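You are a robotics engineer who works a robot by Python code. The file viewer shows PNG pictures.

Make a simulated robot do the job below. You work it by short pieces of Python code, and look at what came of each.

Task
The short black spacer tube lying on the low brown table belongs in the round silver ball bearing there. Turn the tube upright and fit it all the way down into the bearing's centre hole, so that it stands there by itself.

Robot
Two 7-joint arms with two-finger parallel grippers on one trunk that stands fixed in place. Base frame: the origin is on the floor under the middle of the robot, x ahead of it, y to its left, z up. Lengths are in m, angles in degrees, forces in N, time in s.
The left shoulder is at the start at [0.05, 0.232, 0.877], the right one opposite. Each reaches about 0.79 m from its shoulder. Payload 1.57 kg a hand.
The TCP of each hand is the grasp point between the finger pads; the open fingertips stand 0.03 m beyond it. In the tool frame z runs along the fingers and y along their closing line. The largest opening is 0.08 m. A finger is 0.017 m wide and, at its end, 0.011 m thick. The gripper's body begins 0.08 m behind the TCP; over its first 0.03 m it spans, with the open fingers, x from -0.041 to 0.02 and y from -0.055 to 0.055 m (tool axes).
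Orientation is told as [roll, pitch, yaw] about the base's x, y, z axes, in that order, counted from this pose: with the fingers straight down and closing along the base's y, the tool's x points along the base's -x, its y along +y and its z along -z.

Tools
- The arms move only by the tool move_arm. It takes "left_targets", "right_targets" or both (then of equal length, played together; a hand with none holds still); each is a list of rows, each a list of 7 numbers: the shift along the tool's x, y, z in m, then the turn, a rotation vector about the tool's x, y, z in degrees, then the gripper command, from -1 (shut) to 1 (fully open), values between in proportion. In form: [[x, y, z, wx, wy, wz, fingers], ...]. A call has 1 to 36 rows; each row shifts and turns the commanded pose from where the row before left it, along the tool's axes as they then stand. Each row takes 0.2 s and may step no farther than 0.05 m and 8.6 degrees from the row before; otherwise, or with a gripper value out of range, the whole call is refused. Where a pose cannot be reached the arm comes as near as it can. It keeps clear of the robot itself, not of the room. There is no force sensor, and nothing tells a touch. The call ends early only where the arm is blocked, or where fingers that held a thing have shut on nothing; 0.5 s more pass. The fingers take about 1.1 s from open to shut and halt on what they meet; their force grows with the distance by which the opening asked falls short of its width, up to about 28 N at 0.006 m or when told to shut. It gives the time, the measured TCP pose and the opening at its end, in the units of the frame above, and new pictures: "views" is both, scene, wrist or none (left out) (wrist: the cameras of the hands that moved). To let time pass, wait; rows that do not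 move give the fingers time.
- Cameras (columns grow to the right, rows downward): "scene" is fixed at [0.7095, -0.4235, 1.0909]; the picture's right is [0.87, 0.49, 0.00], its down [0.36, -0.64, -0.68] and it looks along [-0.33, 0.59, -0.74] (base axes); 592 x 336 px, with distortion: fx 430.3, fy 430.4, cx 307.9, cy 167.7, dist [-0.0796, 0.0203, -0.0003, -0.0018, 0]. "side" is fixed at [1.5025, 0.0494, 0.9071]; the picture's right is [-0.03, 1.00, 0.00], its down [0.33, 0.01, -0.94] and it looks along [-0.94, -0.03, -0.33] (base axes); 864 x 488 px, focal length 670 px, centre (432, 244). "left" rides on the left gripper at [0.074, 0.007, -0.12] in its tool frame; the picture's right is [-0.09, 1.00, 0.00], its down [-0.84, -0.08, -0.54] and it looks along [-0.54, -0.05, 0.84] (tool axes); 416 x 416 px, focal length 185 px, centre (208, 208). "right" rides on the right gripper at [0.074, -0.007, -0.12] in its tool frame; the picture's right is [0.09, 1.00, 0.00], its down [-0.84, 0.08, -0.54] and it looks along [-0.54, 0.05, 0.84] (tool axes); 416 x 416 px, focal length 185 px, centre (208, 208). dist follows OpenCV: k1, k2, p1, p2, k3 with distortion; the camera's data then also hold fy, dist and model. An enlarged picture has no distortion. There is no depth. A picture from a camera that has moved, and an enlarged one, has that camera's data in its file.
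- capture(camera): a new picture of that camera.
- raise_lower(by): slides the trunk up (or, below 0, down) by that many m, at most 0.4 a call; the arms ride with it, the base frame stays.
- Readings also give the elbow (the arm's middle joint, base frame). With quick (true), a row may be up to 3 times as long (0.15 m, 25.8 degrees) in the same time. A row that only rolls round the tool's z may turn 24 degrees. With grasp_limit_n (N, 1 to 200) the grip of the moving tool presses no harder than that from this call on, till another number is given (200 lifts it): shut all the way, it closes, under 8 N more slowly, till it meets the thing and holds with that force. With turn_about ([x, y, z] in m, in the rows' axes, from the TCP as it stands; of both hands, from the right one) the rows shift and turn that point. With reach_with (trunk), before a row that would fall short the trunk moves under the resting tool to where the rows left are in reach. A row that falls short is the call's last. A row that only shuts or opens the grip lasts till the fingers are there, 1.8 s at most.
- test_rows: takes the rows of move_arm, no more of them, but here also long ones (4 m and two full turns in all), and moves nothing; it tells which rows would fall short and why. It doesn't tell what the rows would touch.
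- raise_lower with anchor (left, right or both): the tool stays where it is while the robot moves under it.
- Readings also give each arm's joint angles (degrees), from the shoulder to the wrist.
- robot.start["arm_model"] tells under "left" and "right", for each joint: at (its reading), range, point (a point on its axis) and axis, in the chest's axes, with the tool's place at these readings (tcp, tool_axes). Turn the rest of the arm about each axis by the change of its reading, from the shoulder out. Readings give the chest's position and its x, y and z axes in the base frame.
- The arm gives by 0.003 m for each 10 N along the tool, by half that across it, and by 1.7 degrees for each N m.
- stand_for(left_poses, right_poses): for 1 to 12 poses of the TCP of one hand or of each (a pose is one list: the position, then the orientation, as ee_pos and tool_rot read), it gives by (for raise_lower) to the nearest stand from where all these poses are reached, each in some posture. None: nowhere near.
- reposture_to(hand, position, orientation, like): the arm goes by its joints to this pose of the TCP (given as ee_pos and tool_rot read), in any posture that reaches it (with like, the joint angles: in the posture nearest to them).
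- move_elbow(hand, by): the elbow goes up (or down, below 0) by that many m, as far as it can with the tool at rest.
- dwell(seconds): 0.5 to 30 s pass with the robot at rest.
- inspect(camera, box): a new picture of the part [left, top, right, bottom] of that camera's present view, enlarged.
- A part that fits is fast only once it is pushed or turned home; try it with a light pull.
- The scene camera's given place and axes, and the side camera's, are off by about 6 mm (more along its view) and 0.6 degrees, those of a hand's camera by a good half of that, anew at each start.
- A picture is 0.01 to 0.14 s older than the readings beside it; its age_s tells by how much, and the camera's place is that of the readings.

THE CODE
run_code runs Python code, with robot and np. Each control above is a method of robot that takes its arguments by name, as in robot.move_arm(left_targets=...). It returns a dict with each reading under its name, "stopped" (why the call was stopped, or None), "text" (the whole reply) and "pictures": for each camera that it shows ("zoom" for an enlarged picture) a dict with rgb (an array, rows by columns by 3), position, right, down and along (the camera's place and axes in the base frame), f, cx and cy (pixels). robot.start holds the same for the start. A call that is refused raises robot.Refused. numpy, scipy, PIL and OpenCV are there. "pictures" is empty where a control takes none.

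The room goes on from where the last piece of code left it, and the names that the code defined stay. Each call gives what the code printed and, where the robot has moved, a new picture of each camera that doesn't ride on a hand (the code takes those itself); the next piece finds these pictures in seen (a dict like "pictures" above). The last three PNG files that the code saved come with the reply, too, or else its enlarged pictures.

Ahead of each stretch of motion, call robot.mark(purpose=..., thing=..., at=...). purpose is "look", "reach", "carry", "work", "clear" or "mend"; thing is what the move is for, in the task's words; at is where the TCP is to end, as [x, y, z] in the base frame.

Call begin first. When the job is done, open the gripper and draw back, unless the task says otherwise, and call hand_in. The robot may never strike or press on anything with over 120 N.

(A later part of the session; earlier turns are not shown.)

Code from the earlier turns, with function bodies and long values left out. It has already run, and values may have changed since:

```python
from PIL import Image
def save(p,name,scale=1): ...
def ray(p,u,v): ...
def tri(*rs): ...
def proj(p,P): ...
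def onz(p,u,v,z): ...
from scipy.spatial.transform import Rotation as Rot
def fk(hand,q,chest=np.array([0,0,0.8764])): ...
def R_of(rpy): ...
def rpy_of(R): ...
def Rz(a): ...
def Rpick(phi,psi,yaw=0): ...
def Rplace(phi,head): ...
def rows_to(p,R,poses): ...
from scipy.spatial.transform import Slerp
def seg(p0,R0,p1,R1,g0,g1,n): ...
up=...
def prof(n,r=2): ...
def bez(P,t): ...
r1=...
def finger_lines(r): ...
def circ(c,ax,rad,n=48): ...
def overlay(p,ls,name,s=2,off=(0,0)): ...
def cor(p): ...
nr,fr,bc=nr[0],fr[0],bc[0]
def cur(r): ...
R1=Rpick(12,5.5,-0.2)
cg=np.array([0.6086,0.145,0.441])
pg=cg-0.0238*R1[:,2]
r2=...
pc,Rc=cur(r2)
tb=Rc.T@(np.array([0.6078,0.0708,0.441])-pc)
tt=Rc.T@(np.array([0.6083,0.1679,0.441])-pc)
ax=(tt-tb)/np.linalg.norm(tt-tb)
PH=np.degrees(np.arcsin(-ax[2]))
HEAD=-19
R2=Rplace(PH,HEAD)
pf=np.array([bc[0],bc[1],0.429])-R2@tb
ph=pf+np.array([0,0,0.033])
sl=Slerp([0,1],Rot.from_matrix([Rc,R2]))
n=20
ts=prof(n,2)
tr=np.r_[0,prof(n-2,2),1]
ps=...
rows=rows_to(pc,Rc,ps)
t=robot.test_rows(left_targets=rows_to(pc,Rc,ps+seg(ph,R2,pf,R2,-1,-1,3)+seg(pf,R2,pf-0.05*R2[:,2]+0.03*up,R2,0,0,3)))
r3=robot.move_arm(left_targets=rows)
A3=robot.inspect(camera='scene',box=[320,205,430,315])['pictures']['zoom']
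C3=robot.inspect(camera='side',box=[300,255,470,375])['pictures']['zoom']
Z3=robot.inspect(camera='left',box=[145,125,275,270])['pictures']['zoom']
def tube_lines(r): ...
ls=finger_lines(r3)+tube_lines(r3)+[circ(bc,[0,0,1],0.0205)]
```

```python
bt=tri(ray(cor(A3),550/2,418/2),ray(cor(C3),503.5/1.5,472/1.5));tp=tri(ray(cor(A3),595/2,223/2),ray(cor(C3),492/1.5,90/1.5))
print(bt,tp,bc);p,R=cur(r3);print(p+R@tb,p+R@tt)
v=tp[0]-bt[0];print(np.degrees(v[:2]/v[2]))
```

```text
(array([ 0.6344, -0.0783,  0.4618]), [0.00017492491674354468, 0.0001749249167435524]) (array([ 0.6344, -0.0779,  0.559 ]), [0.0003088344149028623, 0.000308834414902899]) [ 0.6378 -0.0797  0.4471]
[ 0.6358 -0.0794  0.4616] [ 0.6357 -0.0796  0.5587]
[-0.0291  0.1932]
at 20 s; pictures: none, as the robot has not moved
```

```python
pc,Rc=cur(r3)
dv=np.array([0.0038,-0.0015,-0.0328]);pf=pc+dv
ps=[(pc+np.array([dv[0]*u,dv[1]*u,dv[2]*t]),Rc,-1) for t,u in zip((0.14,0.38,0.64,0.84,0.95,1.0),(0.5,1,1,1,1,1))]
rows=rows_to(pc,Rc,ps)
t=robot.test_rows(left_targets=rows);print(t['text'])
if t['text'].startswith('every'):
    robot.mark(purpose='carry',thing='black spacer tube',at=[float(x) for x in pf])
    r4=robot.move_arm(left_targets=rows);print(r4['text'],pf)
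    A4=robot.inspect(camera='scene',box=[320,205,430,315])['pictures']['zoom']
    C4=robot.inspect(camera='side',box=[300,255,470,375])['pictures']['zoom']
    Z4=robot.inspect(camera='left',box=[145,125,275,270])['pictures']['zoom']
    ls=[circ([bc[0],bc[1],0.4298],[0,0,1],0.0118),circ([bc[0],bc[1],0.4298+0.0972],[0,0,1],0.0118)]
    overlay(cor(A4),ls,'o1.png',2);overlay(cor(C4),ls,'o2.png',1.5);overlay(Z4,[],'o3.png',2)
```

```text
every row is in reach
time: 21.5
left_ee_pos: [0.6202, -0.0741, 0.5099]
left_tool_rot: [0.5, 78.4, 161.3]
left_width: 0.023
left_joint angles: [60.6, -6.4, -118.1, 44.9, -29.6, -45.1, -48.5]
left_elbow: [0.2988, 0.1831, 0.7269]
right_ee_pos: [0.3759, -0.1653, 0.6989]
right_tool_rot: [0.1, 0.1, 0.0]
right_width: 0.08
right_joint angles: [66.2, 38.9, -55.1, 117.7, 81.6, -115.2, 71.2]
right_elbow: [0.2743, -0.405, 0.7889]
left joints allow a turn about the tool's z of: [140.0, -170.0]
trunk travel left (down, up): [-0.045, 0.397]
chest position: [-0.0011, -0.0009, 0.8763]
chest axes: [[1.0, 0.0, 0.0002], [0.0, 1.0, 0.0], [-0.0002, 0.0, 1.0]] [ 0.6176 -0.0734  0.5074]
at 22 s; pictures: scene, side, o1.png, o2.png, o3.png
```

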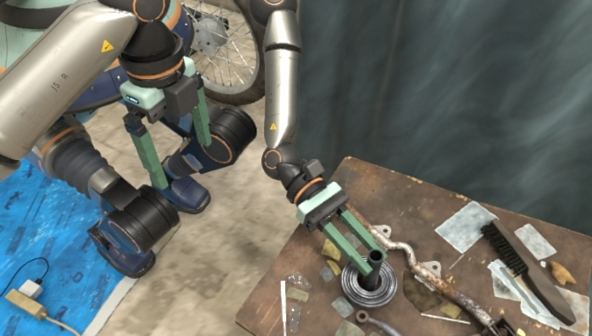

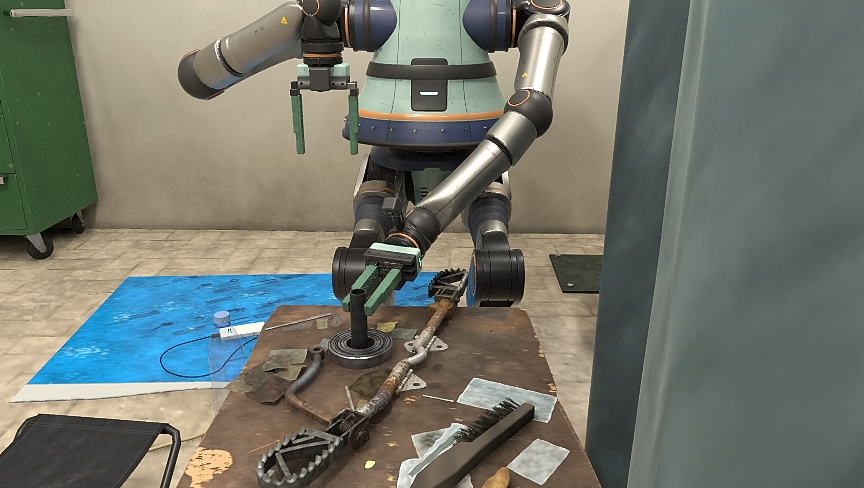

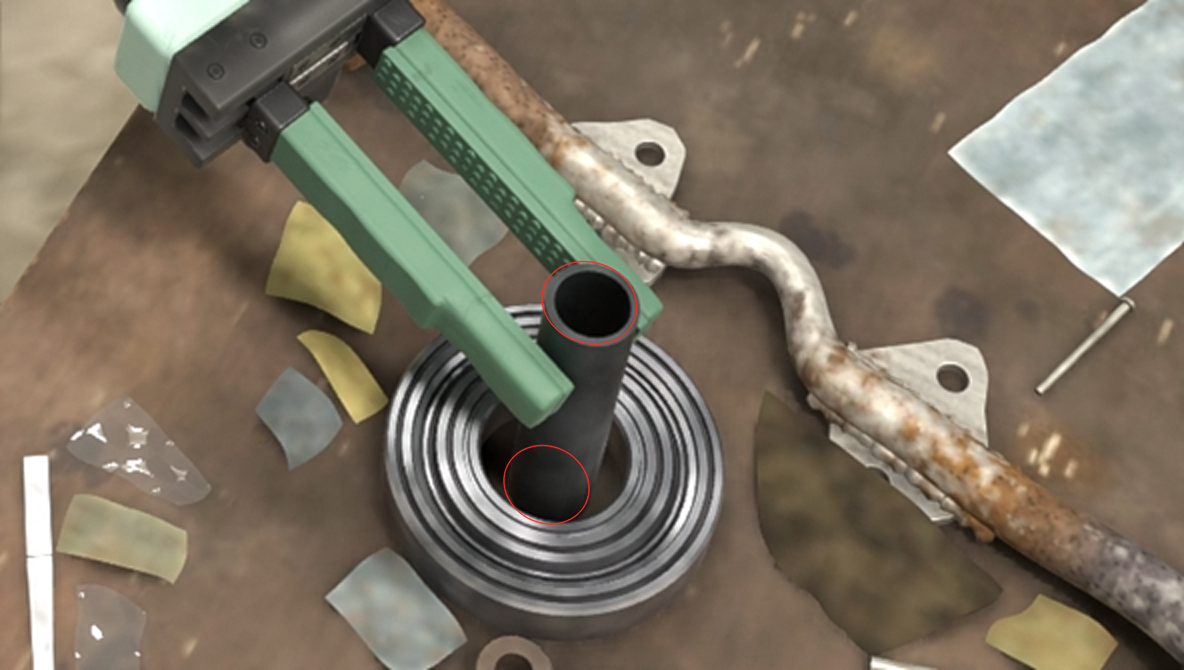

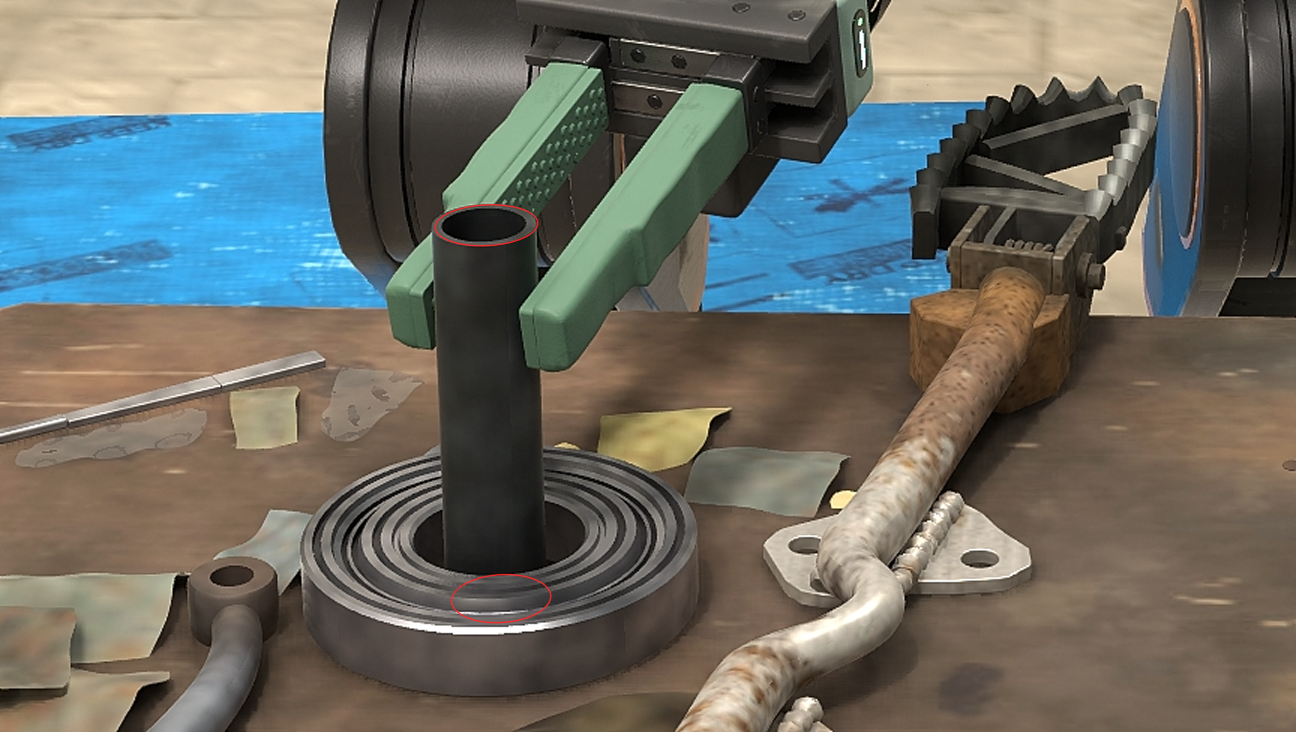

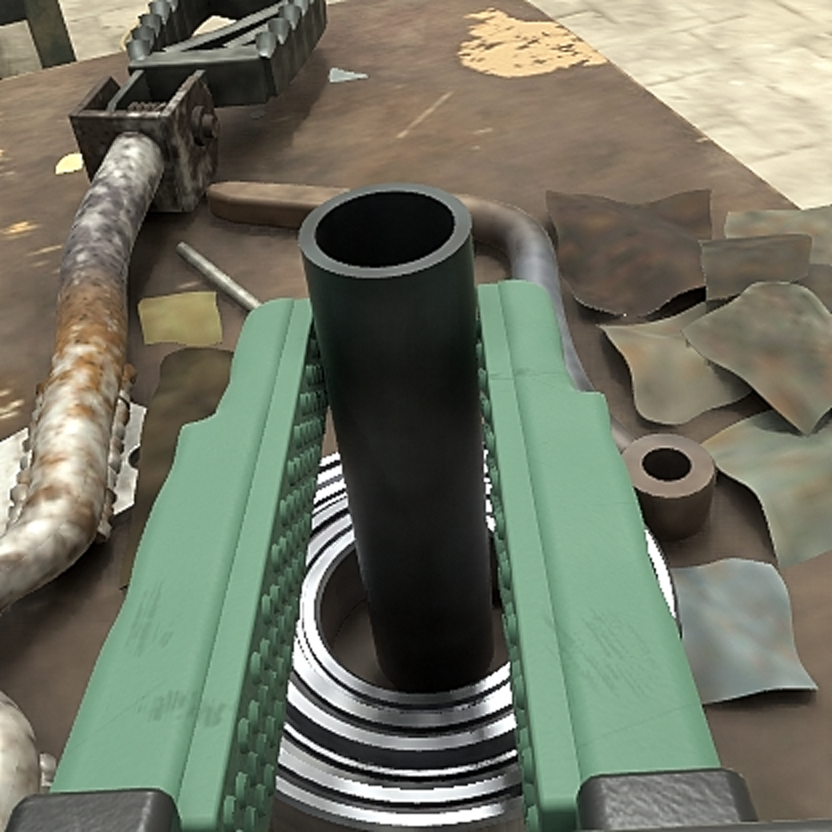

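```python
tp4=tri(ray(cor(A4),591/2,304/2),ray(cor(C4),485/1.5,225/1.5));print(tp4,tp4[0][2]-0.0972)
A5=robot.inspect(camera='scene',box=[335,245,410,305])['pictures']['zoom']
im=(255*(A5['rgb']/255.)**0.55).astype(np.uint8);Image.fromarray(im).resize((1184,670),Image.LANCZOS).save('o1.png')
Z5=robot.inspect(camera='left',box=[180,205,255,270])['pictures']['zoom']
im=(255*(Z5['rgb']/255.)**0.5).astype(np.uint8);Image.fromarray(im).resize((832,832),Image.LANCZOS).save('o2.png')
```

```text
(array([ 0.6384, -0.08  ,  0.5272]), [6.155481878570952e-05, 6.155481878567094e-05]) 0.4299753924712449
at 22 s; pictures: o1.png, o2.png
```

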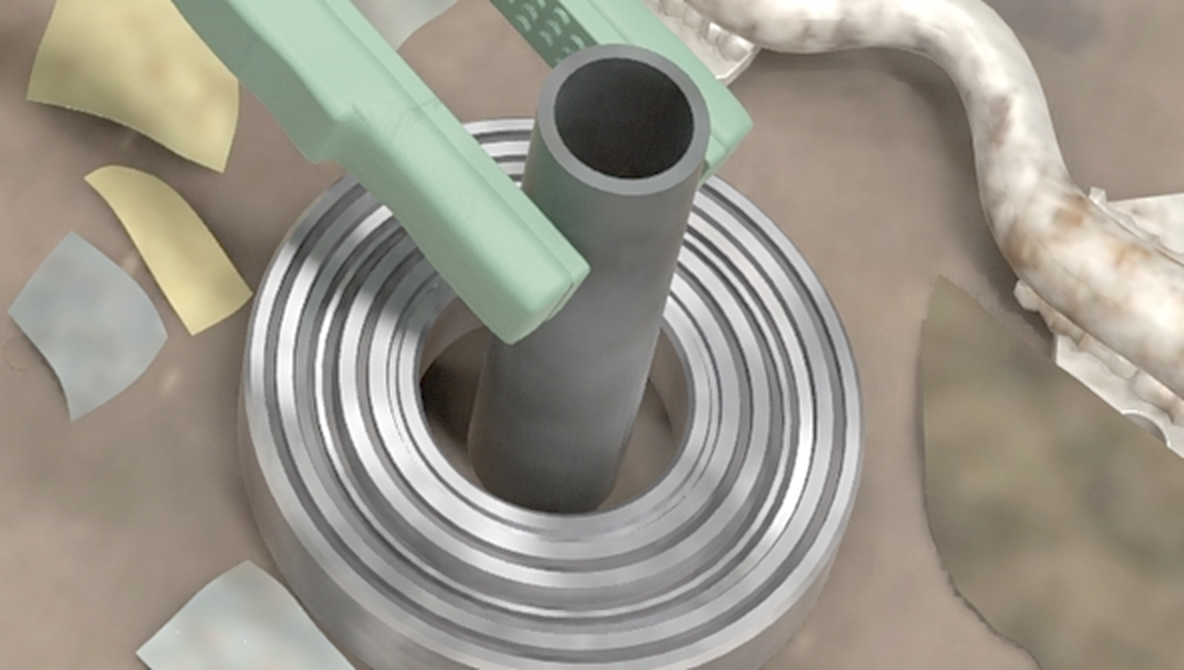

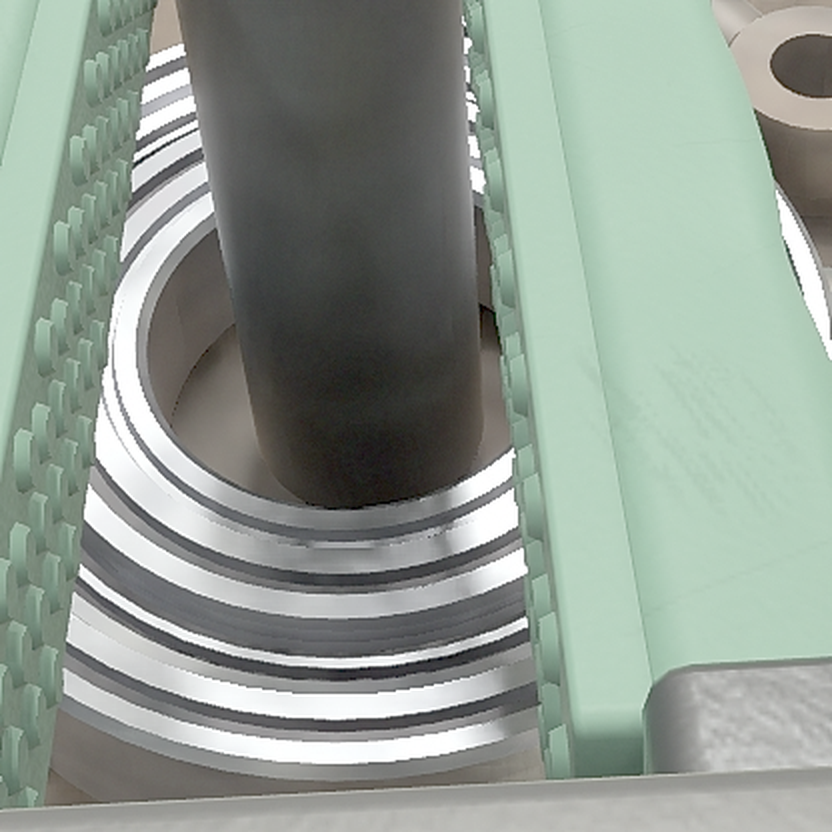

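```python
pc,Rc=cur(r4)
pe=pc-0.075*Rc[:,2]+0.065*up
ps=[(pc,Rc,-0.38),(pc,Rc,-0.15),(pc,Rc,0.2)]+[(bez([pc,pc-0.045*Rc[:,2]+0.008*up,pe],t),Rc,min(1,0.55+0.35*k)) for k,t in enumerate(prof(6,2))]
rows=rows_to(pc,Rc,ps)
t=robot.test_rows(left_targets=rows);print(t['text'])
if t['text'].startswith('every'):
    robot.mark(purpose='clear',thing='black spacer tube',at=[float(x) for x in pe])
    r5=robot.move_arm(left_targets=rows);print(r5['text'])
    A6=robot.inspect(camera='scene',box=[320,205,430,315])['pictures']['zoom']
    C6=robot.inspect(camera='side',box=[300,255,470,375])['pictures']['zoom']
    overlay(cor(A6),ls,'o1.png',2);overlay(cor(C6),ls,'o2.png',1.5)
```

```text
every row is in reach
time: 24.0
left_ee_pos: [0.5503, -0.051, 0.5879]
left_tool_rot: [0.3, 78.3, 161.2]
left_width: 0.0798
left_joint angles: [71.5, 9.5, -116.5, 87.3, -19.5, -65.2, -63.2]
left_elbow: [0.3243, 0.2597, 0.7736]
right_ee_pos: [0.376, -0.1654, 0.6987]
right_tool_rot: [0.1, 0.1, 0.0]
right_width: 0.08
right_joint angles: [66.2, 38.9, -55.1, 117.6, 81.6, -115.2, 71.2]
right_elbow: [0.2743, -0.405, 0.7889]
left joints allow a turn about the tool's z of: [130.0, -220.0]
trunk travel left (down, up): [-0.045, 0.397]
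chest position: [-0.001, -0.0009, 0.8763]
chest axes: [[1.0, 0.0, 0.0], [0.0, 1.0, 0.0], [0.0, 0.0, 1.0]]
at 24 s; pictures: scene, side, o1.png, o2.png
```

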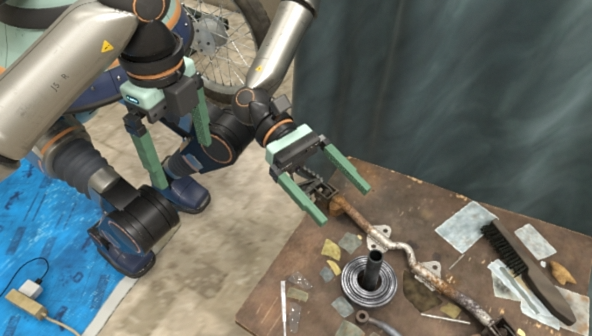

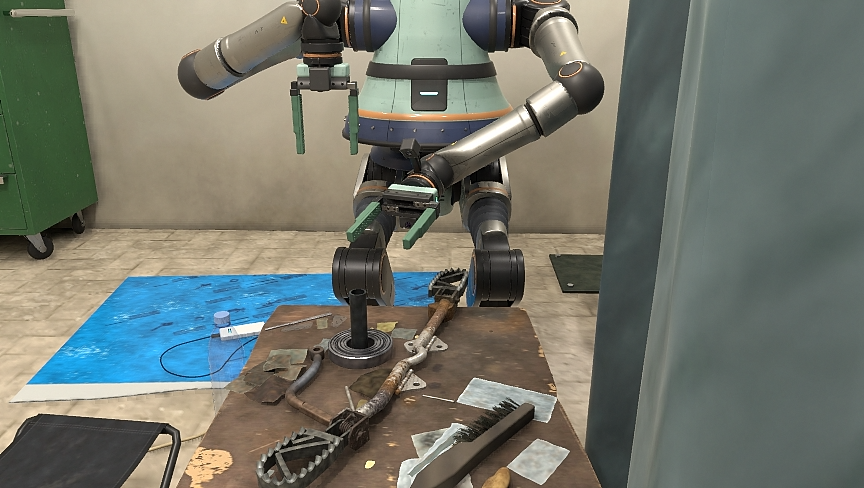

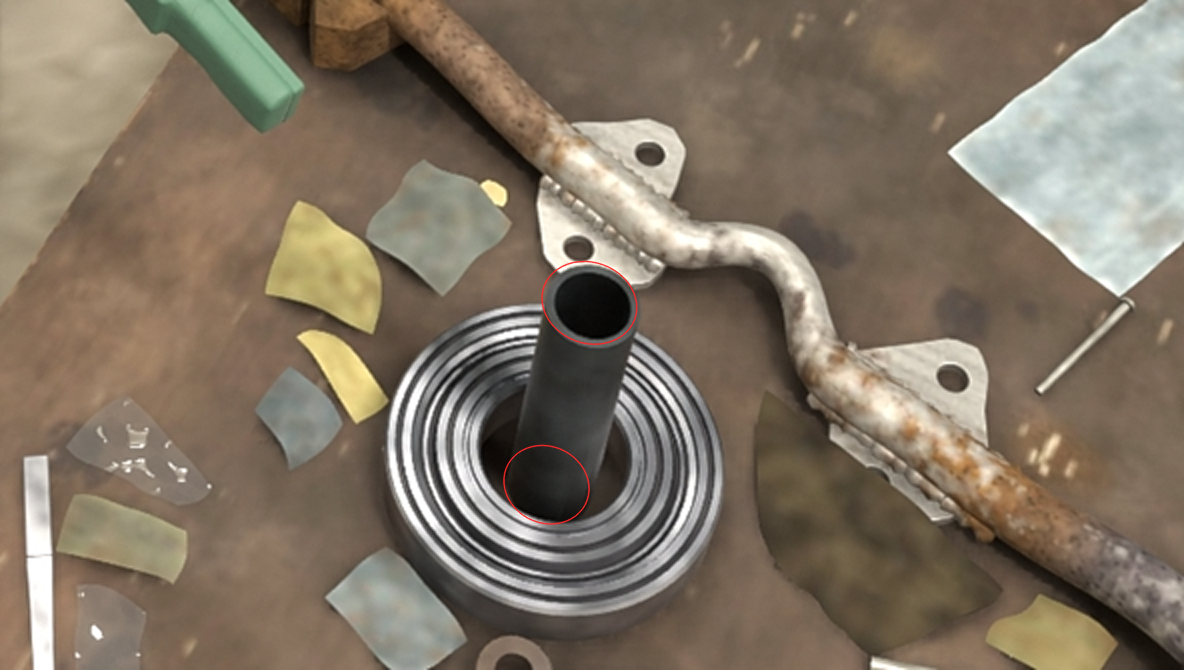

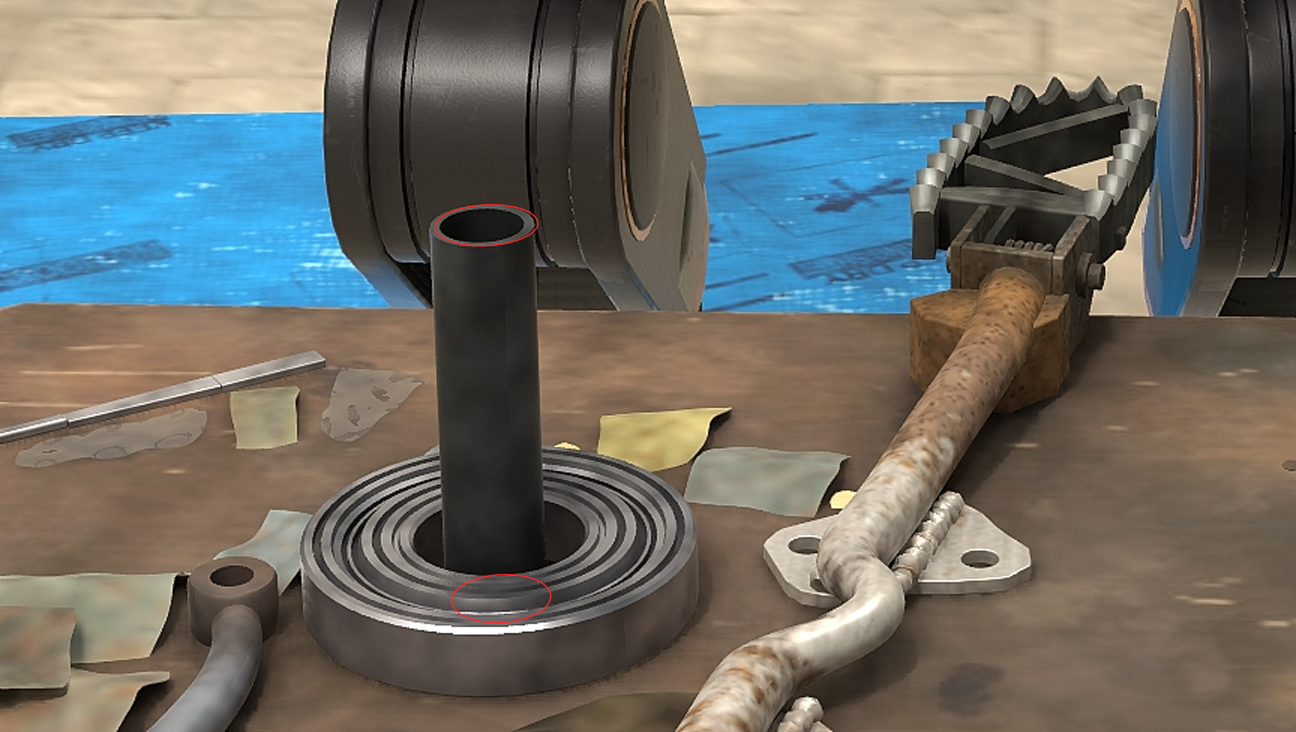

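Request:
hand_in()

```text
Handed in.
```

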